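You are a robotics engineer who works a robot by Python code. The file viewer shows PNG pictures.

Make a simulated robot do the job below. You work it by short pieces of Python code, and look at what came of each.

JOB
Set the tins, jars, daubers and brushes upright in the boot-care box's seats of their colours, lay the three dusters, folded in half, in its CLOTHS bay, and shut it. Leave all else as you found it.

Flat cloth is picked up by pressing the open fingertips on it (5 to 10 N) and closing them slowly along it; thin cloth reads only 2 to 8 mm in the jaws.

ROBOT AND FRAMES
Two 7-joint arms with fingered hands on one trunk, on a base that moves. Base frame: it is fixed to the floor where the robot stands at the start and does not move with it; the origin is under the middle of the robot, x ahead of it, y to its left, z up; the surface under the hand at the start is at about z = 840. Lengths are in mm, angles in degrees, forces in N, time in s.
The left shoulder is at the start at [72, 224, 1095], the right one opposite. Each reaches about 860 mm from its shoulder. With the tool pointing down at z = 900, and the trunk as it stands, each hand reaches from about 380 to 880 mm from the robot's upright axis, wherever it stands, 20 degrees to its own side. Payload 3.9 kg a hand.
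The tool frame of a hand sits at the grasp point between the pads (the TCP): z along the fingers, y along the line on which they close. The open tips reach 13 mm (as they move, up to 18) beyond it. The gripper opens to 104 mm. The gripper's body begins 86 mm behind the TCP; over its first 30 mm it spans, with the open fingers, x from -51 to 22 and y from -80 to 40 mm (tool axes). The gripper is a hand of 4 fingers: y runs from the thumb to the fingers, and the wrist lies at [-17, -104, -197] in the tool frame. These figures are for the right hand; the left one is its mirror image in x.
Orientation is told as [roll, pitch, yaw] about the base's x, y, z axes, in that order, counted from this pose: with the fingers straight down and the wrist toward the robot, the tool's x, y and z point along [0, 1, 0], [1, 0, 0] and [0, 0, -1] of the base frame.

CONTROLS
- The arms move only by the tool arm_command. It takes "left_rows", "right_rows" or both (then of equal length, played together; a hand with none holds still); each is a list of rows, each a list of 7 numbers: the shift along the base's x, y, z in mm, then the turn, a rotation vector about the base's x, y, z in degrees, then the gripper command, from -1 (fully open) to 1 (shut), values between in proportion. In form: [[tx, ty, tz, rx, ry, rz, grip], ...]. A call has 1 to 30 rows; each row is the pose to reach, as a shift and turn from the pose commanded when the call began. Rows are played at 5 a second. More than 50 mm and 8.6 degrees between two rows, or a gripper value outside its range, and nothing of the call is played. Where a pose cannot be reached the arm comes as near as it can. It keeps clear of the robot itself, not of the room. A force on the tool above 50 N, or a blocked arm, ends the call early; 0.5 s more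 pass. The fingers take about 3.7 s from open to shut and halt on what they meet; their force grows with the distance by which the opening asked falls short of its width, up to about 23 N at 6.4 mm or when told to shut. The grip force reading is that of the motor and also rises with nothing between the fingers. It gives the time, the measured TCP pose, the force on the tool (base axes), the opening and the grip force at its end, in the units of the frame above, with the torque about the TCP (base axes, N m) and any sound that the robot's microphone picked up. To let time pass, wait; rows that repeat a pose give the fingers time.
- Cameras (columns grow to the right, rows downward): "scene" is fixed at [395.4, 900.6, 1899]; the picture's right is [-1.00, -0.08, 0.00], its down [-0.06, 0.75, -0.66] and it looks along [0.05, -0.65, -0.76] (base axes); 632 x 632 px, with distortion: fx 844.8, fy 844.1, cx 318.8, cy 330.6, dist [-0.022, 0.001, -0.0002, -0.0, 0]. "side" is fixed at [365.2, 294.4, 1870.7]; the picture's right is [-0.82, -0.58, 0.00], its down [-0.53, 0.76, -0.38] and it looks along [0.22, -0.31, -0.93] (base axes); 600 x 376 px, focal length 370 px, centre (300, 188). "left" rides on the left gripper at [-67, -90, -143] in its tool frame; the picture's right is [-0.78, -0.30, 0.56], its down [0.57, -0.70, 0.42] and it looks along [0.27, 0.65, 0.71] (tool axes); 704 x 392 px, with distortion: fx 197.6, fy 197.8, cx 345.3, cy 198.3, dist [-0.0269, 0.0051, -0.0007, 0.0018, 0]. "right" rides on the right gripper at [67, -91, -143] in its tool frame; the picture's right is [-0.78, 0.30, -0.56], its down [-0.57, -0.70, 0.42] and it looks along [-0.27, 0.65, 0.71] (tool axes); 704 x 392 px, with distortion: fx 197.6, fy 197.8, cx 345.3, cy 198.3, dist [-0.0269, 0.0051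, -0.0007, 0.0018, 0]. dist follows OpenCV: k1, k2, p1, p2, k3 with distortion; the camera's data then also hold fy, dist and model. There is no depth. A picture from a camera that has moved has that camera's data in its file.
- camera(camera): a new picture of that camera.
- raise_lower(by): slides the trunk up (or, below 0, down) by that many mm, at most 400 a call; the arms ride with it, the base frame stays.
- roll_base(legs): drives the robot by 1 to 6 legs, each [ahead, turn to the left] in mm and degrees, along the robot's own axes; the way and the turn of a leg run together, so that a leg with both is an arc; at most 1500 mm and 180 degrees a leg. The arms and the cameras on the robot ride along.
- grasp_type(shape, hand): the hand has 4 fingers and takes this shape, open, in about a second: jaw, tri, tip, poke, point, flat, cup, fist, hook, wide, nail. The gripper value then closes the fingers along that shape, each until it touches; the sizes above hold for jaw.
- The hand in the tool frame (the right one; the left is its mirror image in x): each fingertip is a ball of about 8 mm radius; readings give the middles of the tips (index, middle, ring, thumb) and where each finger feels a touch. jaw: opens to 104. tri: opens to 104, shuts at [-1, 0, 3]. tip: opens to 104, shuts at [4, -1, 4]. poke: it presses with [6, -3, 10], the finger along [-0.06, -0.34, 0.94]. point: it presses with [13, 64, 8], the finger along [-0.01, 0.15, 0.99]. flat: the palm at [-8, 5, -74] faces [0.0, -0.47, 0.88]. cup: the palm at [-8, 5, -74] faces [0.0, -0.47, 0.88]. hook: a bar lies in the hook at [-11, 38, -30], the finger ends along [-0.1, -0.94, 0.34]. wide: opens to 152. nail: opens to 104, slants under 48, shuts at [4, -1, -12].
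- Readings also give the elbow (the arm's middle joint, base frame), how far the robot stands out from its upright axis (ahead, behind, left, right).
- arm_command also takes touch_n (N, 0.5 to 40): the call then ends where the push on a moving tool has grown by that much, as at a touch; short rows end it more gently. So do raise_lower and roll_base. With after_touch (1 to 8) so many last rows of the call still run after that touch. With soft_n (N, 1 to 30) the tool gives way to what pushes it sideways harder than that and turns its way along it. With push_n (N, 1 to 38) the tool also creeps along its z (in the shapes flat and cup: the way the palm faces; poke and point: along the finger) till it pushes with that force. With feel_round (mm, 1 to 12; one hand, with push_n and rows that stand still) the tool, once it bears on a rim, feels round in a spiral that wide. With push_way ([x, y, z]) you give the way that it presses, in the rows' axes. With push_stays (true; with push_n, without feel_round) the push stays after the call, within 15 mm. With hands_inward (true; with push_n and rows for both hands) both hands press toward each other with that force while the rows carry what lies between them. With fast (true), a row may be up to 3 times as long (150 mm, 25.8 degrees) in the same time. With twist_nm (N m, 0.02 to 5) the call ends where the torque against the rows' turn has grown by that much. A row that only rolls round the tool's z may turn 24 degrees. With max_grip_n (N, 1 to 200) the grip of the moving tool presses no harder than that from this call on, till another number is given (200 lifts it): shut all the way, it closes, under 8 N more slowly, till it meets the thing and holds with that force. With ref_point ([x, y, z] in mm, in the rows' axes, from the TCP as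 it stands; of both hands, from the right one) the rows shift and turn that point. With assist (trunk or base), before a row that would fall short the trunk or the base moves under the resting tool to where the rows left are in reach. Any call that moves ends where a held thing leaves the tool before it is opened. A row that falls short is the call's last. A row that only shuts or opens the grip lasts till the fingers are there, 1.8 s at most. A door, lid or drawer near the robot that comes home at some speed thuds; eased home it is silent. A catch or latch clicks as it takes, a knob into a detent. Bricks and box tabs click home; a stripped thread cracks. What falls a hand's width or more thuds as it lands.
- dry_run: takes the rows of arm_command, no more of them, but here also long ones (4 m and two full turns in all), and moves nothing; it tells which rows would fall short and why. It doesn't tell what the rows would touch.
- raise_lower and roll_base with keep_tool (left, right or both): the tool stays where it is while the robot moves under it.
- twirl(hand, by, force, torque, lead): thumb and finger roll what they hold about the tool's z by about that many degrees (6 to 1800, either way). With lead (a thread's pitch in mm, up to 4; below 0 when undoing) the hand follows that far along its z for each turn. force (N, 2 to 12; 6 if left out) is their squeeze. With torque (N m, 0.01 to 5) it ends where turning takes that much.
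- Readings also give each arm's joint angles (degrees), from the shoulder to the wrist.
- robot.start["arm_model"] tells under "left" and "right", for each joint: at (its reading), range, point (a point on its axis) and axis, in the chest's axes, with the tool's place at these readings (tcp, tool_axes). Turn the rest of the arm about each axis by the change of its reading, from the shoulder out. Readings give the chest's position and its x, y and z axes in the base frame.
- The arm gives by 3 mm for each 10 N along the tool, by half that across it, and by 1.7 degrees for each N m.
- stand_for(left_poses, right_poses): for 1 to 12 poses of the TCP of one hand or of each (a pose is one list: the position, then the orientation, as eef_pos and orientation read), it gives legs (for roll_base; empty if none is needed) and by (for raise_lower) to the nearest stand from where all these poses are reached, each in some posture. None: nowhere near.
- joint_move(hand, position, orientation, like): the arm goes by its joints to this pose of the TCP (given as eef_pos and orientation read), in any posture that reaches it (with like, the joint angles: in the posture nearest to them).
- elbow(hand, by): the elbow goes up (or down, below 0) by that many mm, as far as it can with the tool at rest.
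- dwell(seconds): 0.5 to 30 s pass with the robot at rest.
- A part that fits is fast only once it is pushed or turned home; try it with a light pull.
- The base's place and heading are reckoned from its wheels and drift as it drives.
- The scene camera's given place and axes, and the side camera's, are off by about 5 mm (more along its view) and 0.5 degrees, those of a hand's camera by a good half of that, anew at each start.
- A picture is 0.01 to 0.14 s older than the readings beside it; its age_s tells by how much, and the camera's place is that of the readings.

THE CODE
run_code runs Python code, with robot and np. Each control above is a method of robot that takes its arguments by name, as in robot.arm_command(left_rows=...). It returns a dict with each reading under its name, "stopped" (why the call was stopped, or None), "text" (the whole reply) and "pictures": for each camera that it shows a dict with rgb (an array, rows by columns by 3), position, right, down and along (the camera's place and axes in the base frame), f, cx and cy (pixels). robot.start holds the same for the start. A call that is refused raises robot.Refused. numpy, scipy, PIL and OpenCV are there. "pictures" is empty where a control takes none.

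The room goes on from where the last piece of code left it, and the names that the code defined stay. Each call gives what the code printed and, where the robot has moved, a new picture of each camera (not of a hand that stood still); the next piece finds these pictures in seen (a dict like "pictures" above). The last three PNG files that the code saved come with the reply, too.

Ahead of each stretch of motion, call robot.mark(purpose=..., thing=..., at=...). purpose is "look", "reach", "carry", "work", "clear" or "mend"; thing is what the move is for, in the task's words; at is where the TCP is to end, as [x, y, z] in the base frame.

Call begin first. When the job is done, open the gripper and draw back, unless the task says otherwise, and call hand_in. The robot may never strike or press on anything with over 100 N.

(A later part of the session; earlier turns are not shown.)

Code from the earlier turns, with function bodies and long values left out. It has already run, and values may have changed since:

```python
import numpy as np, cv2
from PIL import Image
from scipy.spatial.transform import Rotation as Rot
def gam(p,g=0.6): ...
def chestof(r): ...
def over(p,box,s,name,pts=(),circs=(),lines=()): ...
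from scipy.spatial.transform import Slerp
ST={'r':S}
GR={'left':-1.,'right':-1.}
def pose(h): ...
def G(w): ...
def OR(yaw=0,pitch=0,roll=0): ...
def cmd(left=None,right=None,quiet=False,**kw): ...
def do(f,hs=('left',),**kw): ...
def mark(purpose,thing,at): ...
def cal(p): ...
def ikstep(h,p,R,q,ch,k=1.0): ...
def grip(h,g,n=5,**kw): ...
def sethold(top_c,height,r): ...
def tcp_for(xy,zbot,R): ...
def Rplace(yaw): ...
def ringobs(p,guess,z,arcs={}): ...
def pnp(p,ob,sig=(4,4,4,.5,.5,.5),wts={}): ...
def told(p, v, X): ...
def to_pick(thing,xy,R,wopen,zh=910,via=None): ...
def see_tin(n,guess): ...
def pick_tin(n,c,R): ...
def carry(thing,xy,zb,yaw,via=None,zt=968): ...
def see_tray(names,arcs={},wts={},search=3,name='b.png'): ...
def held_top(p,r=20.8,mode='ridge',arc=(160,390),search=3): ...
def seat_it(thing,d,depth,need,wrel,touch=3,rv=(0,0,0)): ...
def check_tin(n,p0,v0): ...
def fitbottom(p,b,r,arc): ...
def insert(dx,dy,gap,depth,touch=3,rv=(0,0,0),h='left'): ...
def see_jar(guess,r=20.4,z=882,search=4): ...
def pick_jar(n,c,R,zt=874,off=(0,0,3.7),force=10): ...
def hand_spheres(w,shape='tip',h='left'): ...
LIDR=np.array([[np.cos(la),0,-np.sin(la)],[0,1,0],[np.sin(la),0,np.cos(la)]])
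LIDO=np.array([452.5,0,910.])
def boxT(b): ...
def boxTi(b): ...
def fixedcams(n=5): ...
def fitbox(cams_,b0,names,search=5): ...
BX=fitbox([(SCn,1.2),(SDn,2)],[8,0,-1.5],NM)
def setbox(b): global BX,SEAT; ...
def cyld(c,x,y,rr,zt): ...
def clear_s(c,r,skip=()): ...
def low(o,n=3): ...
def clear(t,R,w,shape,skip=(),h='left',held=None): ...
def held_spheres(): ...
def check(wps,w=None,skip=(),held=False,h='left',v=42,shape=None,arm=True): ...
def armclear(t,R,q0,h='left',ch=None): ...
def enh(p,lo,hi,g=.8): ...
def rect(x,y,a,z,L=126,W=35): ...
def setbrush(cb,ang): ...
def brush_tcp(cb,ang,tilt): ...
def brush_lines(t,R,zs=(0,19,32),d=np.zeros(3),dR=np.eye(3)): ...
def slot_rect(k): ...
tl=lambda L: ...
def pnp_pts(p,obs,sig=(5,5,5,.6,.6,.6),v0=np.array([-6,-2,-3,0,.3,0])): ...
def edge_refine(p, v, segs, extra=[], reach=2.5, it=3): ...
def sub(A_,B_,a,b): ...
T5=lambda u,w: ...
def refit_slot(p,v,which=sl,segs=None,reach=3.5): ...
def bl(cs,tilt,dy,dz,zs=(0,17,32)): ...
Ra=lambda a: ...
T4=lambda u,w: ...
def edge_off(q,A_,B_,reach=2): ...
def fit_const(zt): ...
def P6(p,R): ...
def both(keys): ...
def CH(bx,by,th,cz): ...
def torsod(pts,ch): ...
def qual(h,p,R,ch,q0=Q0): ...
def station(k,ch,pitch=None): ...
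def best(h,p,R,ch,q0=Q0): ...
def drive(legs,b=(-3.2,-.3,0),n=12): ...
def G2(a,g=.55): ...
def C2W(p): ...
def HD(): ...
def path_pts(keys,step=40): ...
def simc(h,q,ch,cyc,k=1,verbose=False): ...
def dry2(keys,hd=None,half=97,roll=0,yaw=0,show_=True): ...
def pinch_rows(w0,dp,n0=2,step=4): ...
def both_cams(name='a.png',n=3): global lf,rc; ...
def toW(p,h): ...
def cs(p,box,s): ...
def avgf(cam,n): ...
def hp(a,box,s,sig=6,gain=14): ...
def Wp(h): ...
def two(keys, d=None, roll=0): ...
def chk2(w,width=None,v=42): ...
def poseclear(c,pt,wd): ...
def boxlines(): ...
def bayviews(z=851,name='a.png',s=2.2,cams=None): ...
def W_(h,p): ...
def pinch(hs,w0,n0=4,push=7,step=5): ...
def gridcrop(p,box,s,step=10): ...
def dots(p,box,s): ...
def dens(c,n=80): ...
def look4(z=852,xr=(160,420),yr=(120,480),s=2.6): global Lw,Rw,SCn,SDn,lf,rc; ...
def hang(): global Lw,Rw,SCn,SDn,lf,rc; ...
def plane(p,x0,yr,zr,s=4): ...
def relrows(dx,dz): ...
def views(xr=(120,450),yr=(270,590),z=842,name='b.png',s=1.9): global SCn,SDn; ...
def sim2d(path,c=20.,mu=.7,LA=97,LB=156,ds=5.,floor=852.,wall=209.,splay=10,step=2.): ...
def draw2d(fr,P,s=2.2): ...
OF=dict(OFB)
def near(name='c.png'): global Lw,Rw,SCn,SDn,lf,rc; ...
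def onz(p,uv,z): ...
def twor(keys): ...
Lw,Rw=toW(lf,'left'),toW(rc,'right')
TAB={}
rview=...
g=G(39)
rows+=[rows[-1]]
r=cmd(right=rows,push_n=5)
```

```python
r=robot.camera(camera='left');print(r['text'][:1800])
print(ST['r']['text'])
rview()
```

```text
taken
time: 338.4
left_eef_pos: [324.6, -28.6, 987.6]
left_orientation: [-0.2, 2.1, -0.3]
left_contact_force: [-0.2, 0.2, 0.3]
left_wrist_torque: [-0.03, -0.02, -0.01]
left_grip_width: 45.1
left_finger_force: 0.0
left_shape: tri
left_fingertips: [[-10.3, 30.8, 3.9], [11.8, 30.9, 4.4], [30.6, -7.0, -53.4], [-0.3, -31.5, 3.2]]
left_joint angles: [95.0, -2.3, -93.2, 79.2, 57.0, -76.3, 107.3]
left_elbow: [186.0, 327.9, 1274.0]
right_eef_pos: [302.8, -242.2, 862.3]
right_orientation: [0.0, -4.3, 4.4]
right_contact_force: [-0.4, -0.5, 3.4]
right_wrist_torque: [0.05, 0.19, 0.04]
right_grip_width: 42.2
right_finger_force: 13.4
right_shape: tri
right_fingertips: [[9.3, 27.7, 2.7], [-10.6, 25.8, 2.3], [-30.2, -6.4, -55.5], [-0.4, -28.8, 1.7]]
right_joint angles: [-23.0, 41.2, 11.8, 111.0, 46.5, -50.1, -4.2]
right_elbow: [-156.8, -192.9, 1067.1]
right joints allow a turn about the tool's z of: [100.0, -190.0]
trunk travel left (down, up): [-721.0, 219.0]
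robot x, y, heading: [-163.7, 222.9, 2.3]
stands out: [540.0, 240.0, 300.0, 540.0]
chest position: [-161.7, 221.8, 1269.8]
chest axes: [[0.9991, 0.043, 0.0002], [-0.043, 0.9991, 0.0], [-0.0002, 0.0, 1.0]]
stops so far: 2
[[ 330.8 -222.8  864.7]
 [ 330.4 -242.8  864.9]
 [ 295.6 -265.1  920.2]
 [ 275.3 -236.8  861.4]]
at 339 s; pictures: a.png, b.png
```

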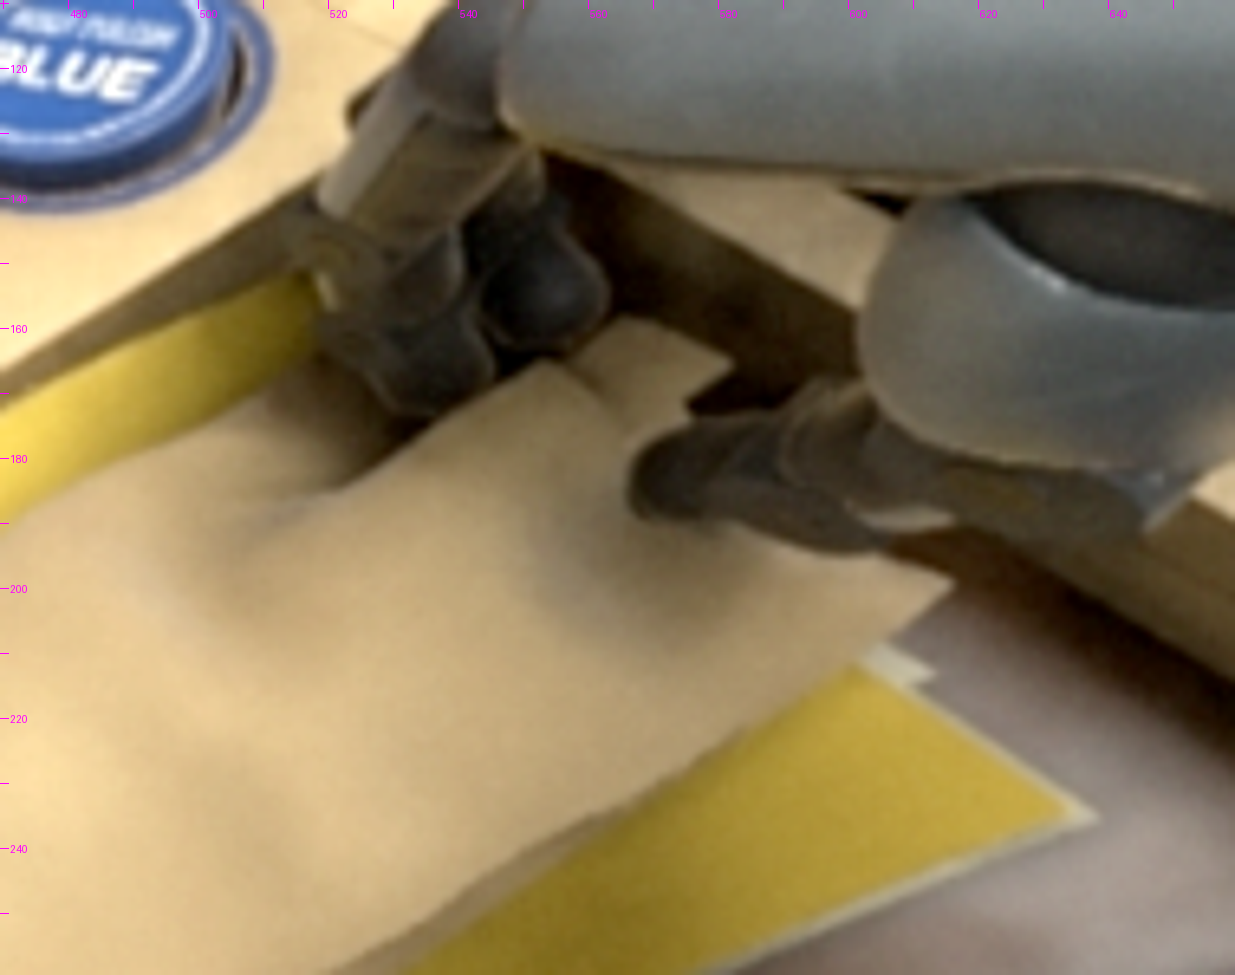

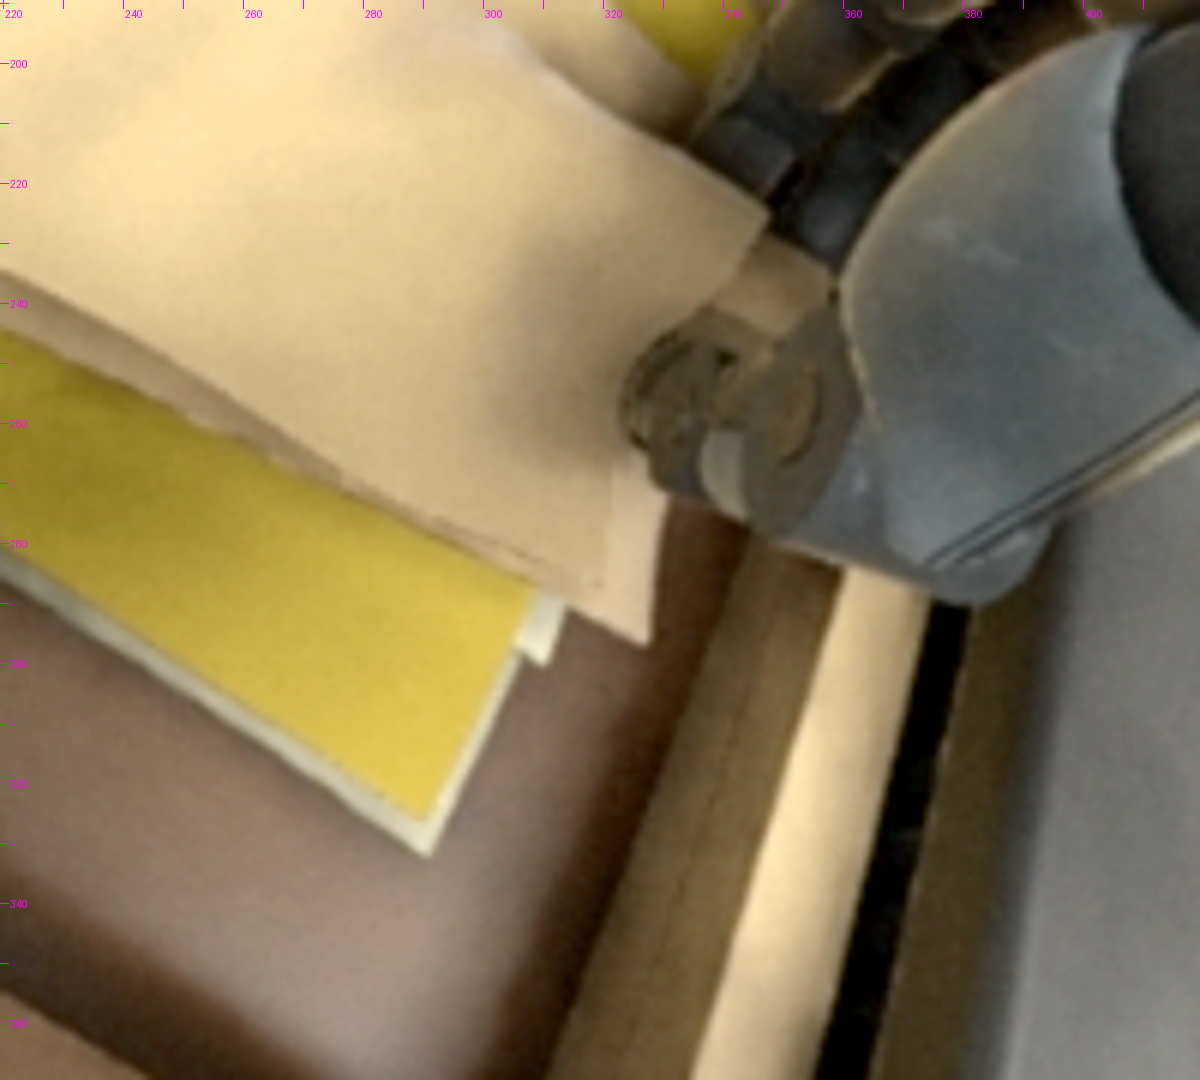

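```python
r=do(robot.dwell,hs=('right',),seconds=.5);print(r['right_fingertips']);rview()
SCn,SDn=fixedcams(4);bayviews(z=856,cams=(Lw,Rw),name='c.png',s=2.6)
```

```text
right t 340.0 pos [303.3, -242.1, 862.0] ori [0.0, -4.4, 4.4] F [0.8, -0.4, 3.2] T [0.04, 0.15, 0.03] w 21.4 gf 0.7 elb [-156.8, -192.9, 1067.1]
    left_mean force: [-0.04, 0.12, 0.02]
    right_mean force: [0.64, -0.4, 3.0]
[[6.9, 17.9, 3.9], [-11.2, 16.4, 3.3], [-29.5, -7.5, -56.4], [0.1, -18.5, 3.0]]
[[ 321.9 -225.8  862.5]
 [ 321.7 -244.   863. ]
 [ 294.8 -264.4  920.7]
 [ 286.1 -235.4  860.6]]
at 340 s; pictures: scene, right, side, a.png, b.png, c.png
```

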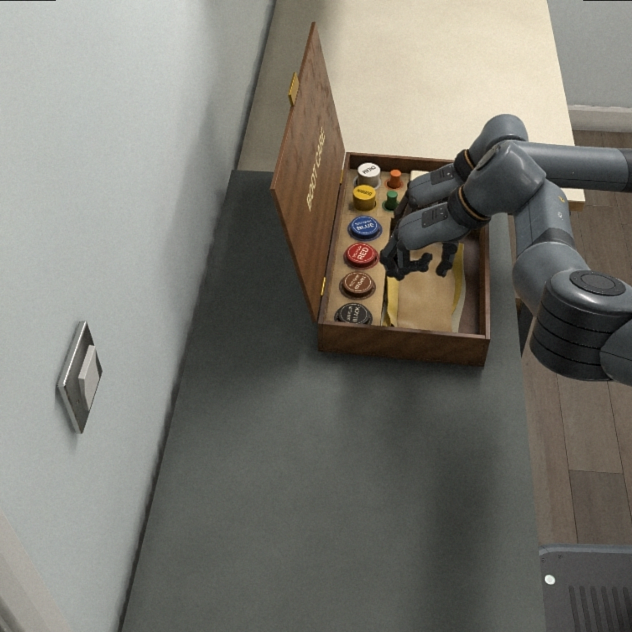

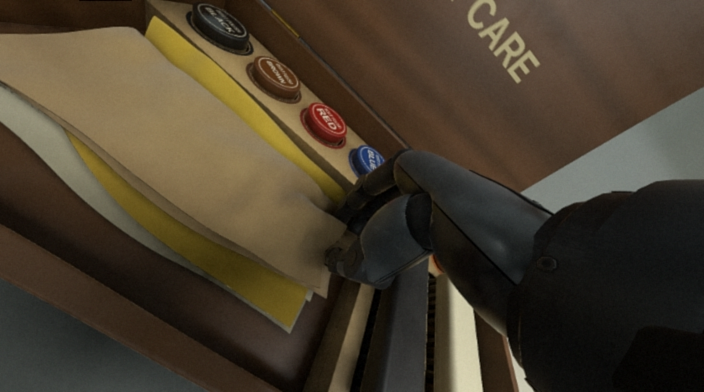

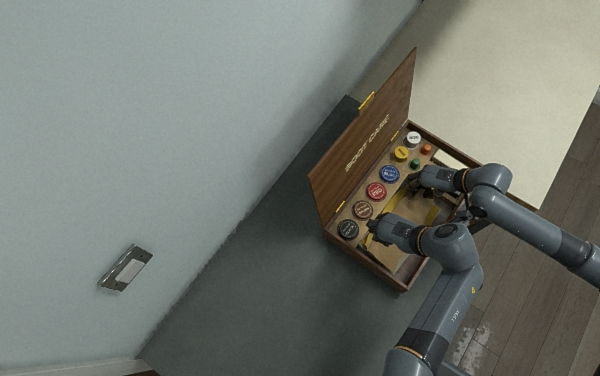

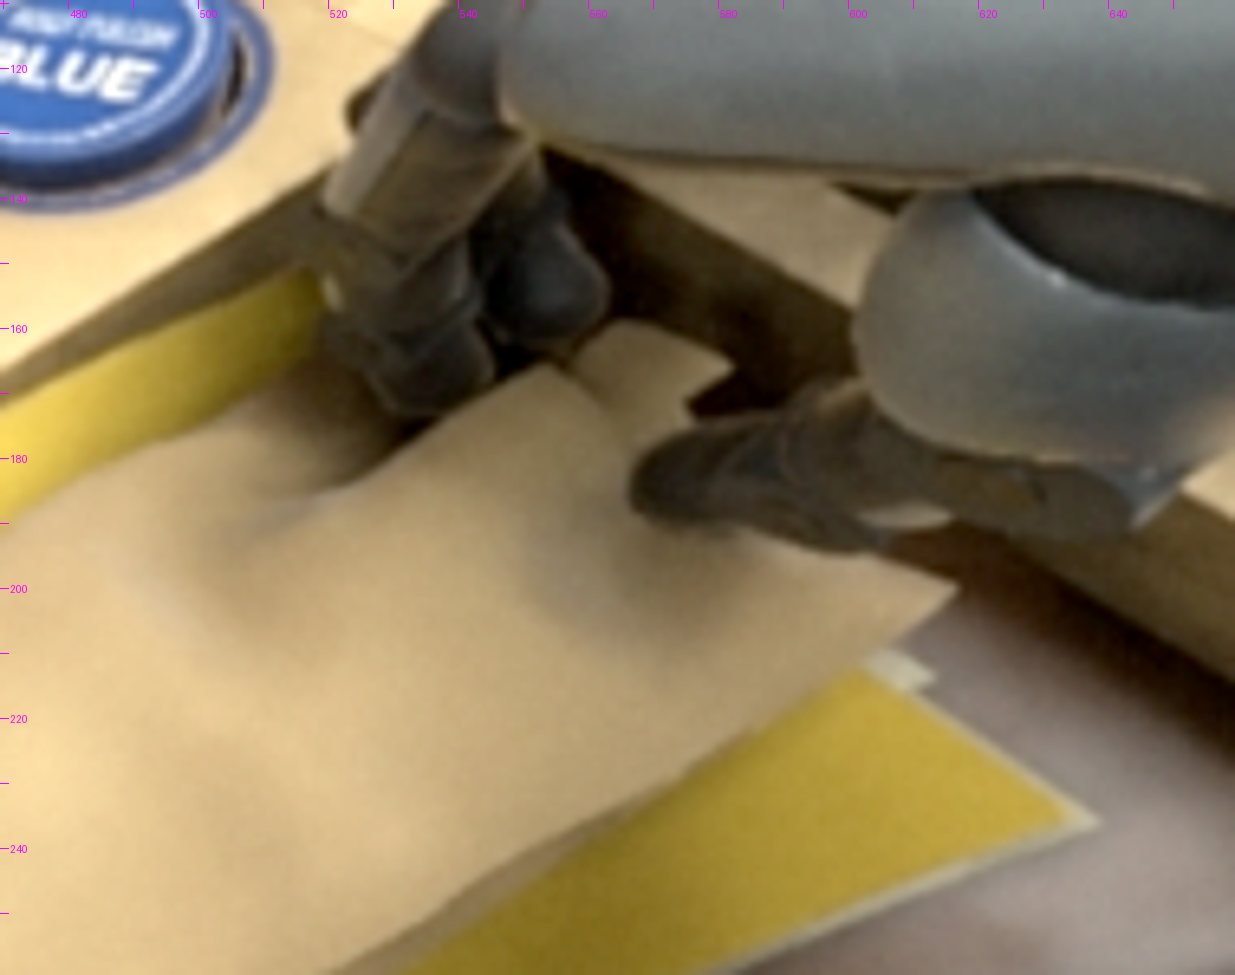

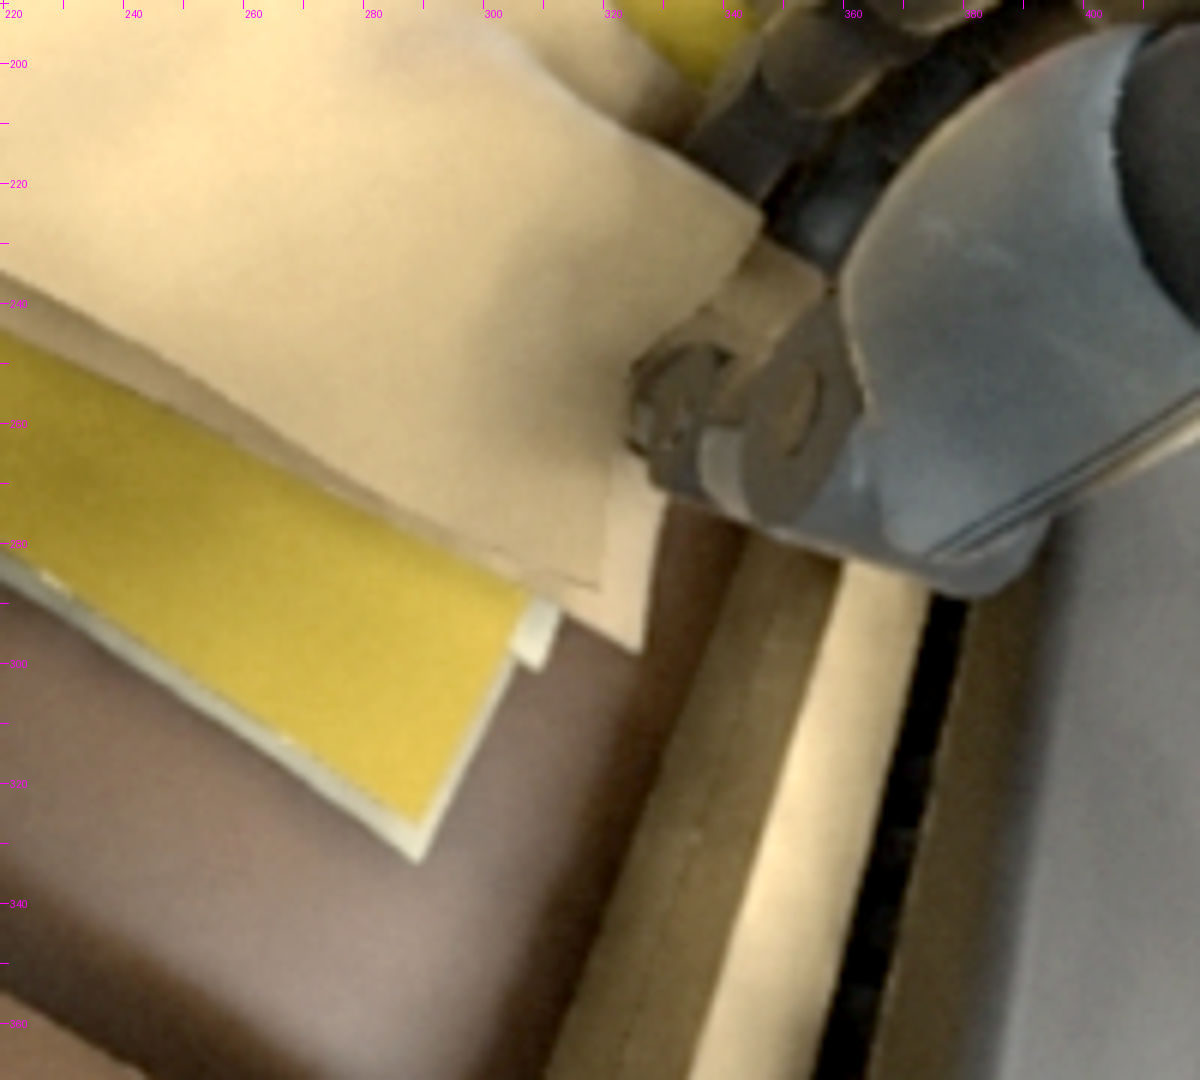

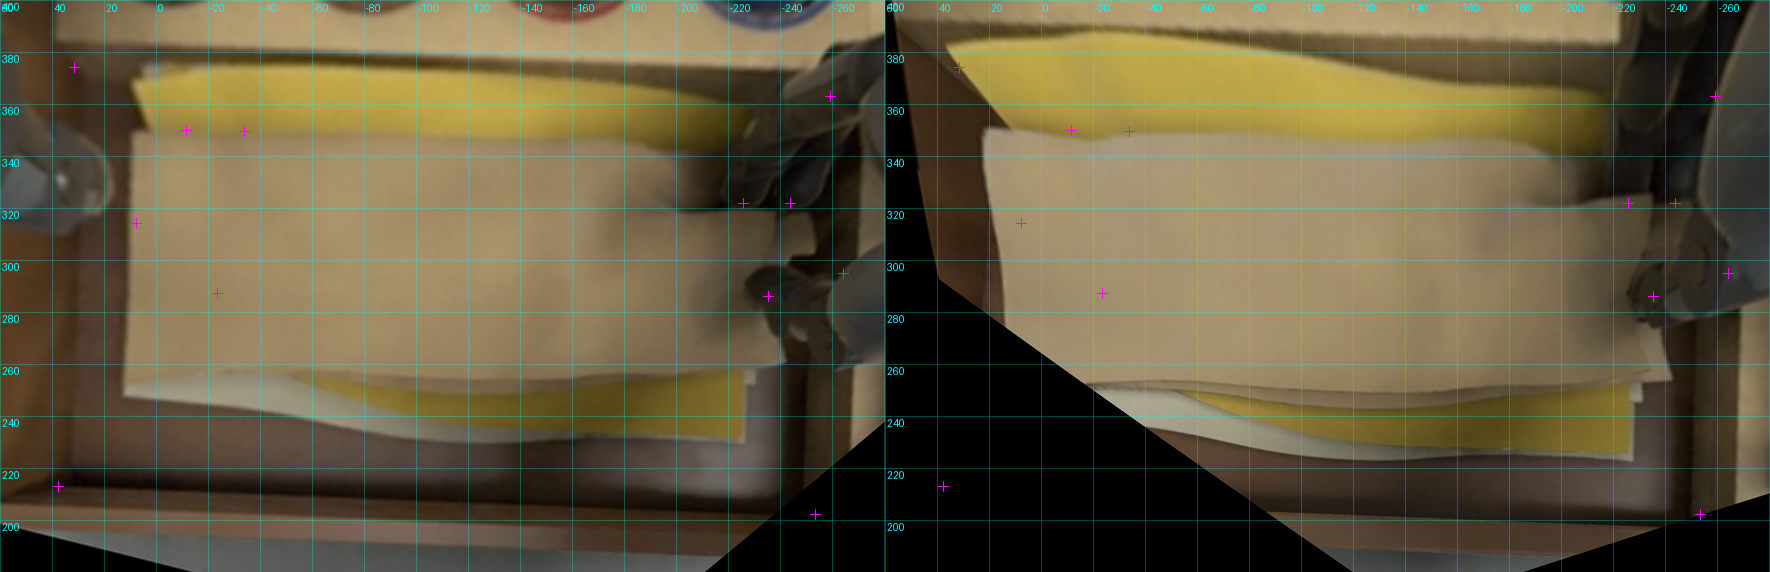

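```python
rows=[]
for x,z,p_,wd in[(-.5,-.3,.3,48),(-1.3,-.5,.6,49),(-2.2,-.6,.9,50),(-3.2,-.7,1.2,51),(-4.4,-.8,1.5,53),(-5.8,-.9,1.8,56),(-7.2,-1,2.1,59),(-8.5,-1,2.4,62),(-9.3,-1,2.5,64),(-9.6,-.5,2.5,65),(-10,4,2.5,65),(-10,14,2.5,65),(-10,32,3,65),(-10,55,3,65),(-10,70,3,65)]:
    rows.append([x,0,z,0,p_,0,G(wd)])
mark('mend','tan duster',pose('right')[0]+[-10,0,70])
r=cmd(right=rows)
print(r['right_fingertips']);rview();SCn,SDn=fixedcams(4);bayviews(z=858,cams=(Lw,Rw,SDn,SCn),name='c.png')
```

```text
right t 343.6 pos [292.9, -242.2, 930.9] ori [0.0, -1.3, 4.3] F [-0.2, -0.4, 0.5] T [0.06, 0.02, 0.01] w 65.0 gf 0.1 elb [-160.0, -214.1, 1089.9]
[[10.1, 40.0, 4.8], [-11.0, 40.2, 3.5], [-30.1, -6.8, -53.6], [0.4, -40.8, 2.9]]
[[ 333.1 -221.1  930. ]
 [ 334.9 -242.1  931.3]
 [ 288.2 -264.8  987.3]
 [ 253.3 -236.9  930.1]]
at 344 s; pictures: scene, right, side, a.png, b.png, c.png
```

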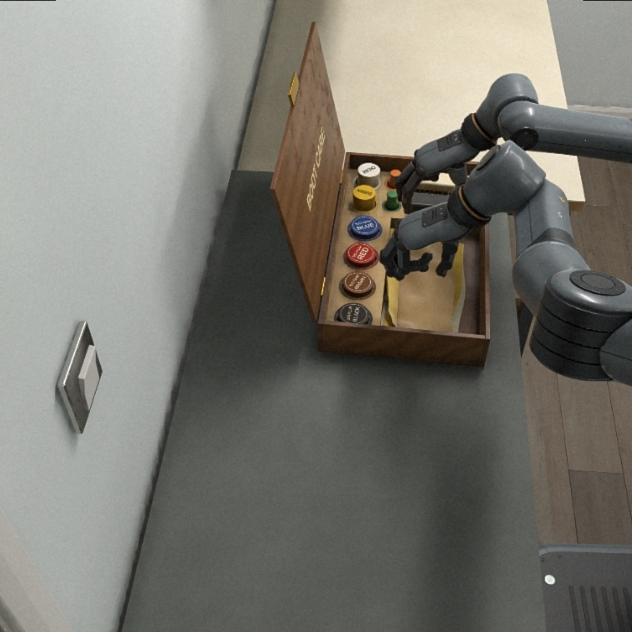

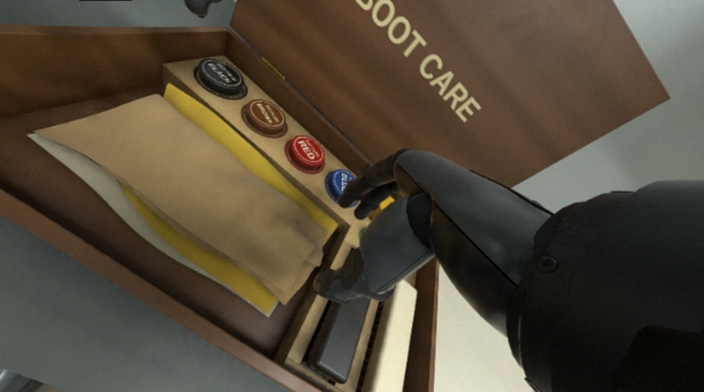

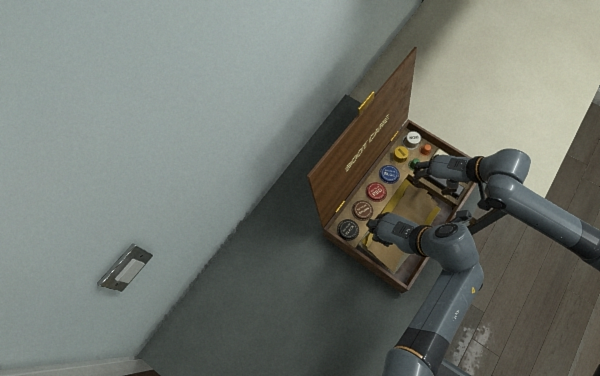

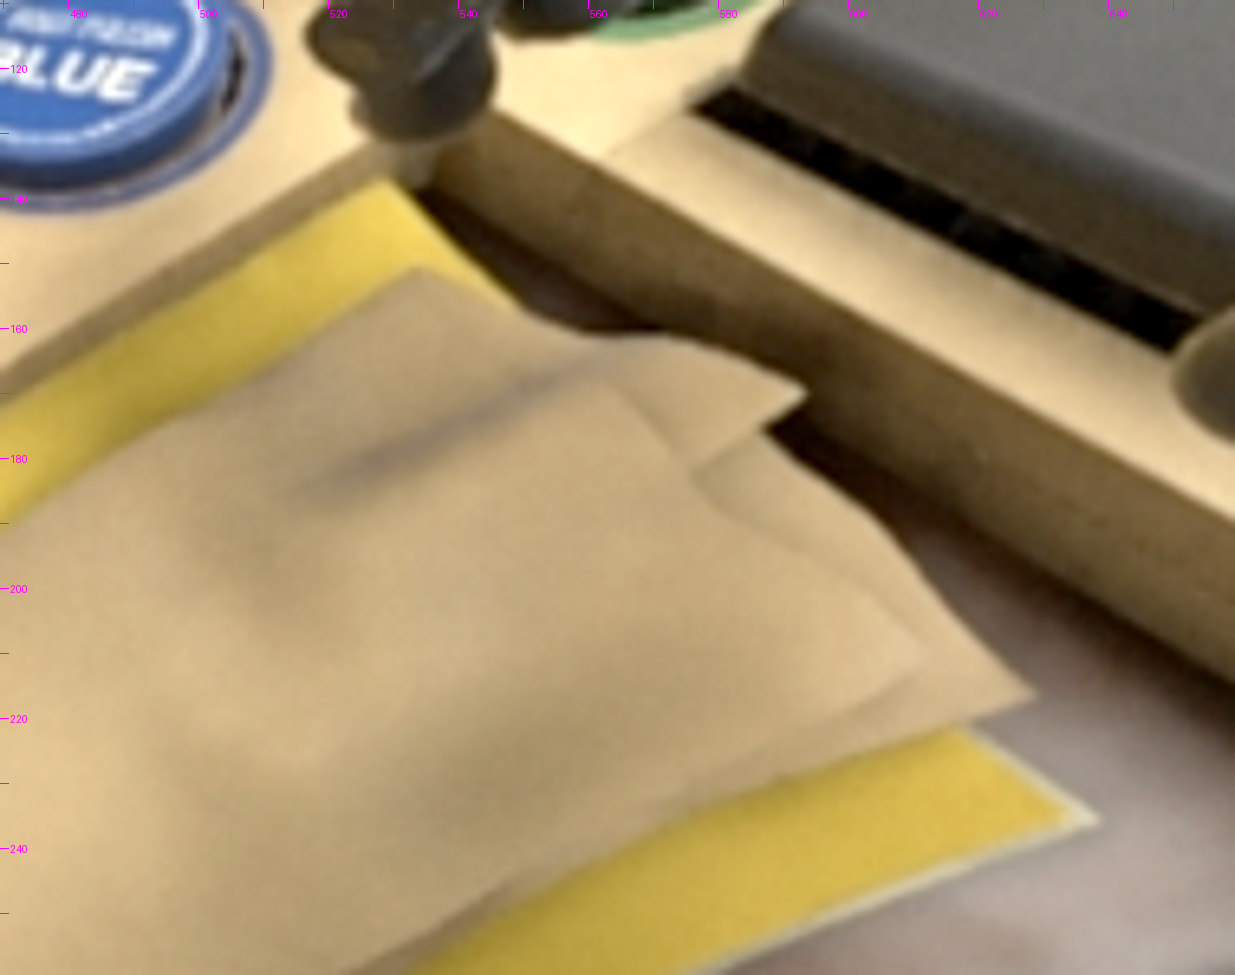

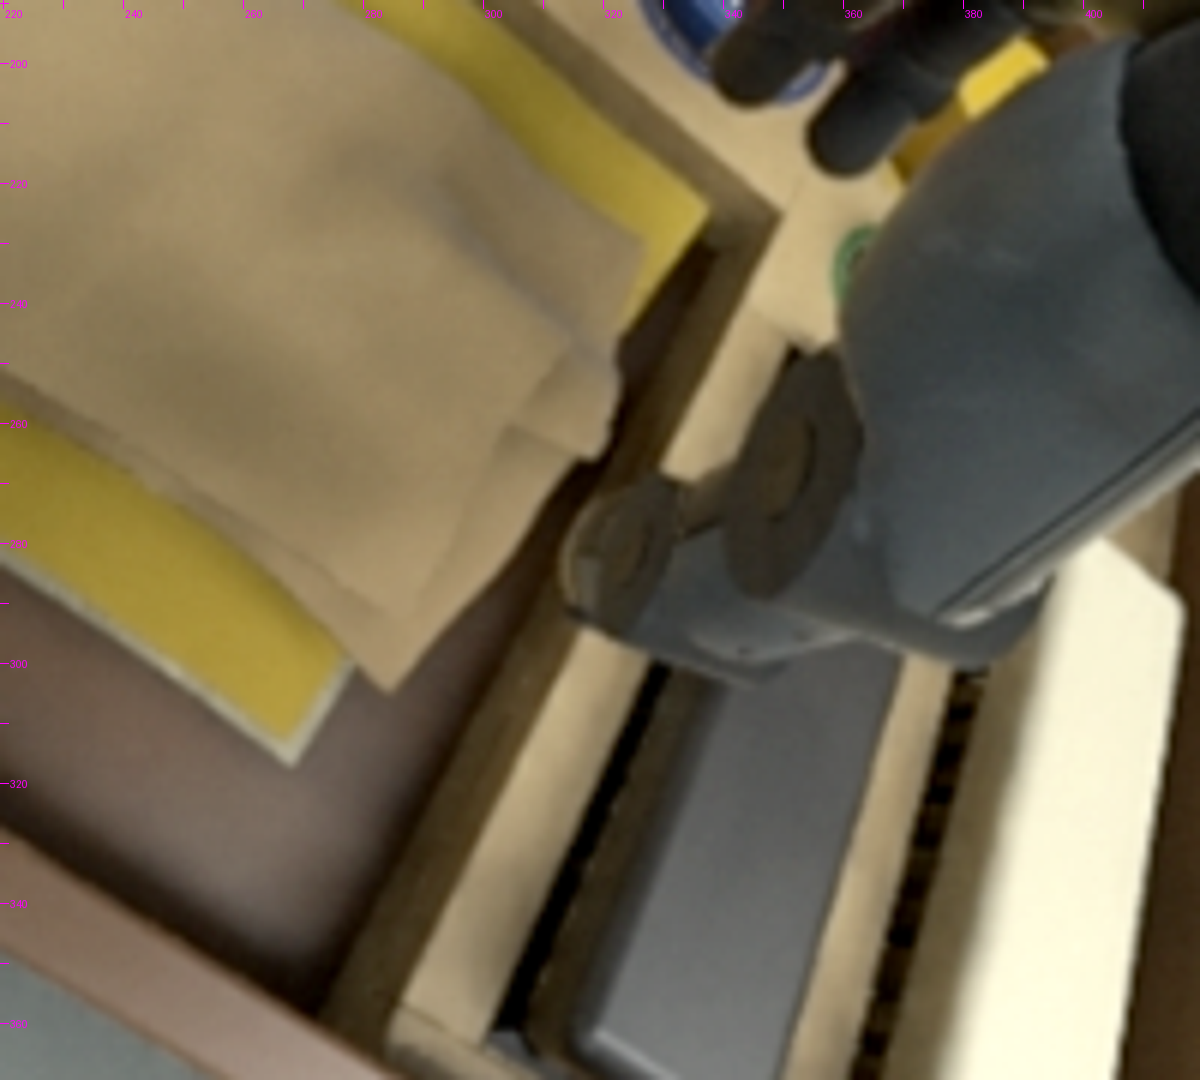

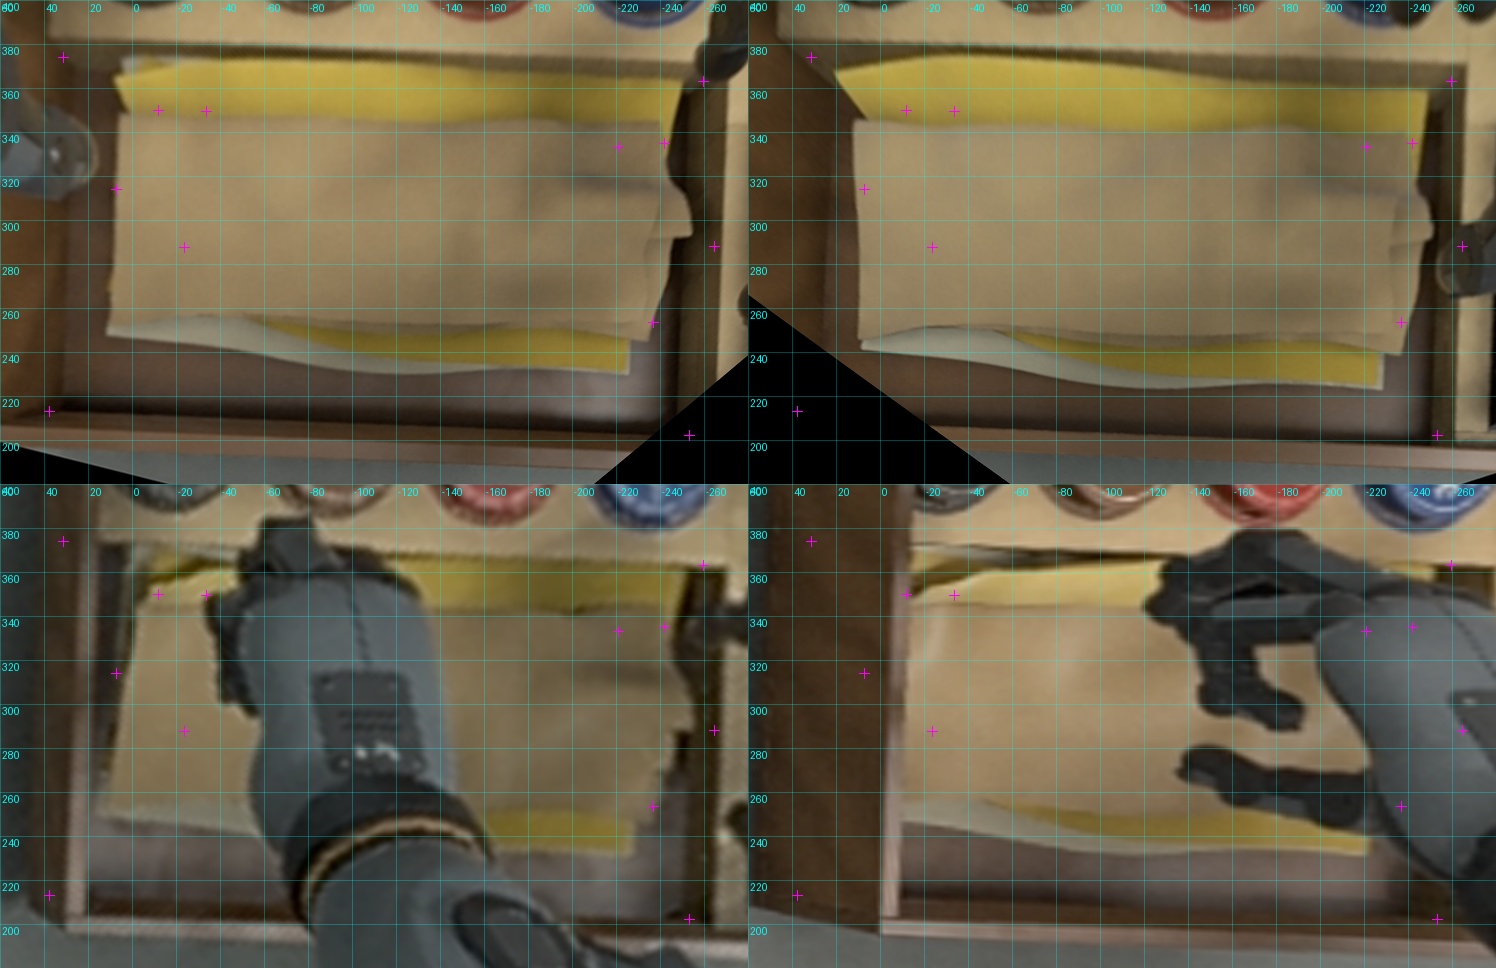

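```python
SCn,SDn=fixedcams(10)
print(BX,LIDO,np.degrees(np.arctan2(LIDR[2],LIDR[0])) if False else LIDR.round(3))
T_=boxT(BX)
def lidpt(th,u,n,y):
    t=np.radians(th);return T_(np.array([HX-u*np.cos(t)+n*np.sin(t),y,HZ+u*np.sin(t)+n*np.cos(t)]))
HX,HZ=453.,910.
def lidlines(th,L=265,y0=-403,y1=32,ty=(-225,-169),tl=20):
    return [[lidpt(th,u,0,y) for u,y in[(0,y0),(L,y0),(L,y1),(0,y1),(0,y0)]],[lidpt(th,u,0,y) for u,y in[(L,ty[0]),(L+tl,ty[0]),(L+tl,ty[1]),(L,ty[1])]]]
print(boxTi(BX)(np.array([TAB[k][0] for k in TAB])).round(1))
a=over(gam(SCn,.8),(255,10,505,375),3,None,lines=lidlines(103)+boxlines()[:1]);b=over(gam(SDn,.8),(295,35,495,300),4.1,None,lines=lidlines(103)+boxlines()[:1])
im=Image.new('RGB',(a.width+b.width,max(a.height,b.height)));im.paste(a,(0,0));im.paste(b,(a.width,0));im.save('a.png')
```

```text
[ 9.   8.8 -2.2] [452.5   0.  910. ] [[ 1.   0.  -0.2]
 [ 0.   1.   0. ]
 [ 0.2  0.   1. ]]
[[ 517.7 -168.  1185.3]
 [ 516.2 -219.2 1191.3]
 [ 511.8 -159.8 1173.7]
 [ 511.5 -218.2 1172.4]
 [ 521.3 -160.3 1191.3]]
at 344 s; pictures: a.png
```

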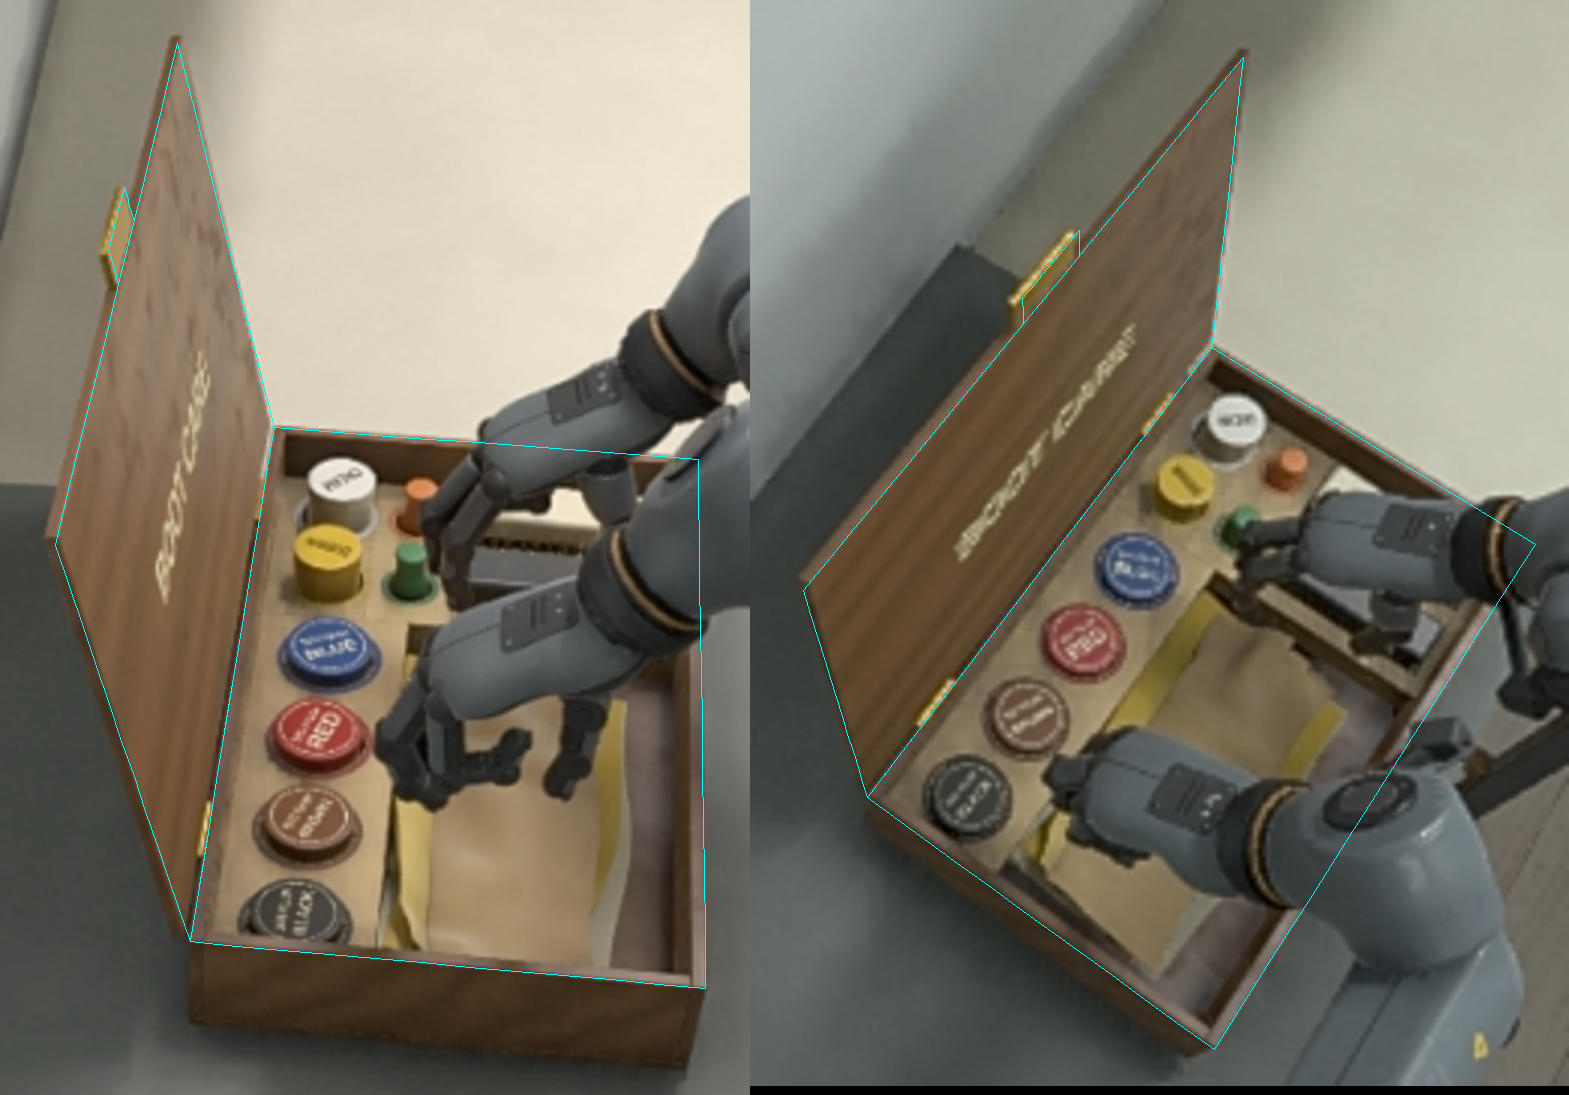

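```python
YT=-187.;WF=18.
def fork(th,p,u=268,n=-8.,w=WF,yaw=None):
    R=OR(BX[2] if yaw is None else yaw,p);tb=lidpt(th,u,n,YT)
    return tb-R@np.array([0,-(w/2+9),3.]),R
def rowsto(h,poses,g):
    p0,R0_=pose(h);return [list(p+OF[h]-p0)+list(Rot.from_matrix(R@R0_.T).as_rotvec(degrees=True))+[g] for p,R in poses]
for p0_,p1_ in[(0,-65),(-10,-65),(-20,-65),(-10,-80),(-10,-50)]:
    ps=[(np.array([340,-215,1050.]),OR(0,p0_/2)),(np.array([440,-192,1200.]),OR(-2,p0_)),fork(103,p0_,u=315)]+[fork(th,p0_+(p1_-p0_)*(103-th)/103) for th in np.linspace(103,0,10)]
    r=robot.dry_run(right_rows=np.round(rowsto('right',ps,G(WF)),2).tolist());print(p0_,p1_,r['text'].split('\n')[0][:400])
    q=ST['r']['right_joint angles'];ch=chestof(ST['r']);prev=pose('right');out=[]
    for p,R in ps:
        sl=Slerp([0,1],Rot.from_matrix([prev[1],R]))
        for f in np.linspace(.2,1,5):q,e,pts=ikstep('right',prev[0]*(1-f)+(p+OF['right'])*f,sl(f).as_matrix(),q,ch,3)
        prev=(p+OF['right'],R);out.append((np.round(q).astype(int).tolist(),np.round(pts[3]).astype(int).tolist()))
    print(out[2],out[3],out[7],out[-1])
print([j['range'] for j in robot.start['arm_model']['right']['joints']] if 'joints' in robot.start['arm_model']['right'] else robot.start['arm_model']['right'])
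```

```text
0 -65 every row is in reach
([55, 66, -22, 78, 63, -82, 18], [124, -215, 1254]) ([47, 69, -23, 84, 64, -77, 21], [100, -230, 1238]) ([-32, 51, 31, 142, 39, -51, 28], [-184, -229, 1121]) ([-50, 15, 4, 109, 7, 41, 13], [-299, -60, 1076])
-10 -65 every row is in reach
([44, 67, -14, 88, 58, -74, 21], [96, -231, 1228]) ([36, 69, -13, 93, 57, -69, 24], [72, -242, 1211]) ([-31, 44, 29, 143, 35, -46, 24], [-193, -206, 1096]) ([-50, 15, 4, 109, 6, 41, 14], [-298, -58, 1075])
-20 -65 every row is in reach
([34, 65, -5, 96, 50, -67, 23], [73, -237, 1194]) ([25, 64, -4, 100, 47, -62, 25], [50, -242, 1174]) ([-32, 38, 27, 143, 31, -41, 21], [-203, -182, 1076]) ([-50, 14, 4, 109, 5, 41, 14], [-298, -56, 1074])
-10 -80 every row is in reach
([44, 67, -14, 88, 58, -74, 21], [96, -231, 1228]) ([36, 69, -13, 93, 57, -69, 24], [72, -242, 1211]) ([-34, 39, 27, 143, 29, -37, 24], [-210, -187, 1086]) ([-43, 12, 4, 96, 6, 61, 12], [-269, -51, 1047])
-10 -50 every row is in reach
([44, 67, -14, 88, 58, -74, 21], [96, -231, 1228]) ([36, 69, -13, 93, 57, -69, 24], [72, -242, 1211]) ([-29, 49, 31, 142, 40, -54, 25], [-174, -224, 1109]) ([-55, 21, 4, 121, 12, 20, 11], [-315, -84, 1105])
{'at': [80.74, 65.71, -46.78, 94.77, -107.82, 88.22, -135.74], 'range': [[-66.0, 170.0], [-23.0, 147.0], [-147.0, 147.0], [2.0, 144.0], [-164.0, 164.0], [-115.0, 115.0], [-172.0, 172.0]], 'point': [[69.8, -153.6, 0.1], [90.1, -218.0, 16.5], [146.8, -282.9, 26.9], [298.4, -415.2, 63.6], [384.0, -360.0, 112.7], [487.3, -154.8, 181.2], [520.6, -155.0, 137.4]], 'axis': [[-0.0001, -0.9554, 0.2955], [-0.1608, -0.2916, -0.9429], [0.6536, -0.7473, 0.1196], [-0.3893, -0.1964, 0.9], [0.5924, 0.6948, 0.4078], [-0.5524, 0.7188, -0.4221], [0.6045, -0.0032, -0.7966]], 'slides': [False, False, False, False, False, False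, False], 'tcp': [592.5, -138.6, -15.0], 'tool_axes': [[0.0049, 1.0, -0.0003], [1.0, -0.0049, 0.0034], [0.0034, -0.0004, -1.0]]}
at 344 s; pictures: scene, side
```

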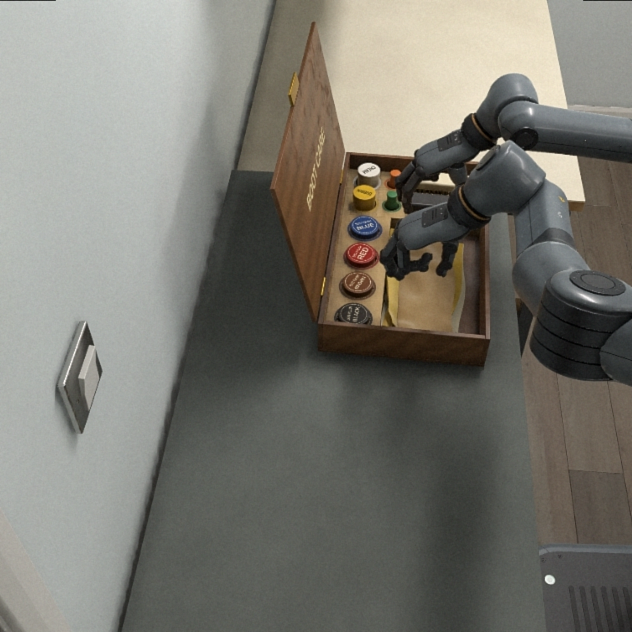

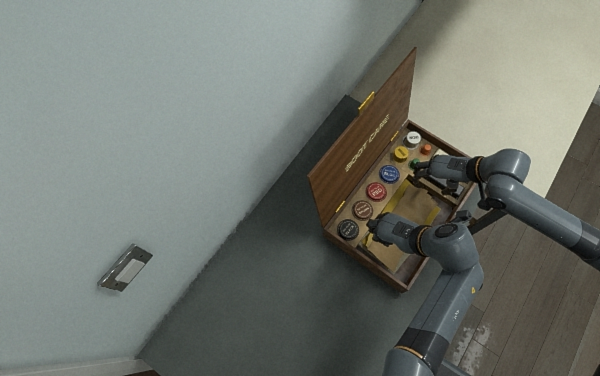

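```python
def fork(th,p,u=268,n=-8.,w=WF,lean=0.):
    R=OR(BX[2],p)@Rot.from_euler('y',lean,degrees=True).as_matrix();tb=lidpt(th,u,n,YT)
    return tb-R@np.array([0,-(w/2+9),3.]),R
for lean in(0,12,-12):print(lean,(fork(50,-30,lean=lean)[1]@[-17,-104,-197]).round())
def prof(th,p0_,p1_):return p0_+(p1_-p0_)*(103-th)/103
for p0_,p1_,lean in[(0,-68,0),(0,-68,10),(0,-68,16),(5,-68,16),(0,-68,-10)]:
    ths=np.linspace(103,0,19)
    ps=[(np.array([340,-215,1050.]),OR(0,p0_/2)),(np.array([440,-192,1200.]),OR(-2,p0_)),fork(103,p0_,u=315,lean=lean)]+[fork(th,prof(th,p0_,p1_),lean=lean) for th in ths]
    r=robot.dry_run(right_rows=np.round(rowsto('right',ps,G(WF)),2).tolist());print(p0_,p1_,lean,r['text'].split('\n')[0][:300])
    q=ST['r']['right_joint angles'];ch=chestof(ST['r']);prev=pose('right');Q=[];E=[]
    for p,R in ps:
        sl=Slerp([0,1],Rot.from_matrix([prev[1],R]))
        for f in np.linspace(.2,1,5):q,e,pts=ikstep('right',prev[0]*(1-f)+(p+OF['right'])*f,sl(f).as_matrix(),q,ch,3)
        prev=(p+OF['right'],R);Q.append(q);E.append(pts[3])
    Q=np.array(Q);E=np.array(E);print('  j4',Q[3:,3].round().astype(int).tolist(),'qmin',Q.min(0).round(),'qmax',Q.max(0).round(),'elbow ymin',E[:,1].min().round(),'zmax',E[:,2].max().round())
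```

```text
0 [-189.  -10.  119.]
12 [-187.  -51.  112.]
-12 [-187.   31.  118.]
0 -68 0 every row is in reach
  j4 [84, 95, 105, 113, 120, 127, 133, 138, 143, 143, 143, 143, 143, 139, 134, 127, 120, 112, 104] qmin [-58.   6. -23.  78.  -8. -85.  16.] qmax [ 55.  87.  31. 143.  67.  46.  36.] elbow ymin -286.0 zmax 1259.0
0 -68 10 every row is in reach
  j4 [80, 92, 101, 109, 117, 123, 130, 135, 139, 143, 143, 143, 143, 143, 139, 134, 127, 119, 111] qmin [ -46.  -11.  -17.   74.   55.  -85. -101.] qmax [ 54.  80.  48. 143. 127. -32.  30.] elbow ymin -281.0 zmax 1250.0
0 -68 16 every row is in reach
  j4 [78, 89, 98, 107, 114, 121, 127, 132, 137, 140, 142, 143, 142, 140, 135, 130, 124, 116, 108] qmin [-37.  -9. -14.  72.  55. -85. -95.] qmax [ 53.  76.  51. 143. 125. -46.  26.] elbow ymin -277.0 zmax 1247.0
5 -68 16 every row is in reach
  j4 [72, 85, 95, 104, 112, 119, 126, 131, 136, 140, 142, 143, 142, 140, 136, 131, 124, 116, 108] qmin [-38.  -9. -19.  65.  56. -89. -95.] qmax [ 59.  81.  51. 143. 125. -46.  27.] elbow ymin -283.0 zmax 1262.0
0 -68 -10 every row is in reach
  j4 [87, 98, 108, 116, 122, 129, 135, 140, 143, 143, 143, 143, 141, 137, 132, 126, 120, 113, 106] qmin [-54. -10. -28.  81. -34. -85.  16.] qmax [ 57.  93.  26. 143.  67.  45.  49.] elbow ymin -287.0 zmax 1292.0
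at 344 s; pictures: scene, side
```

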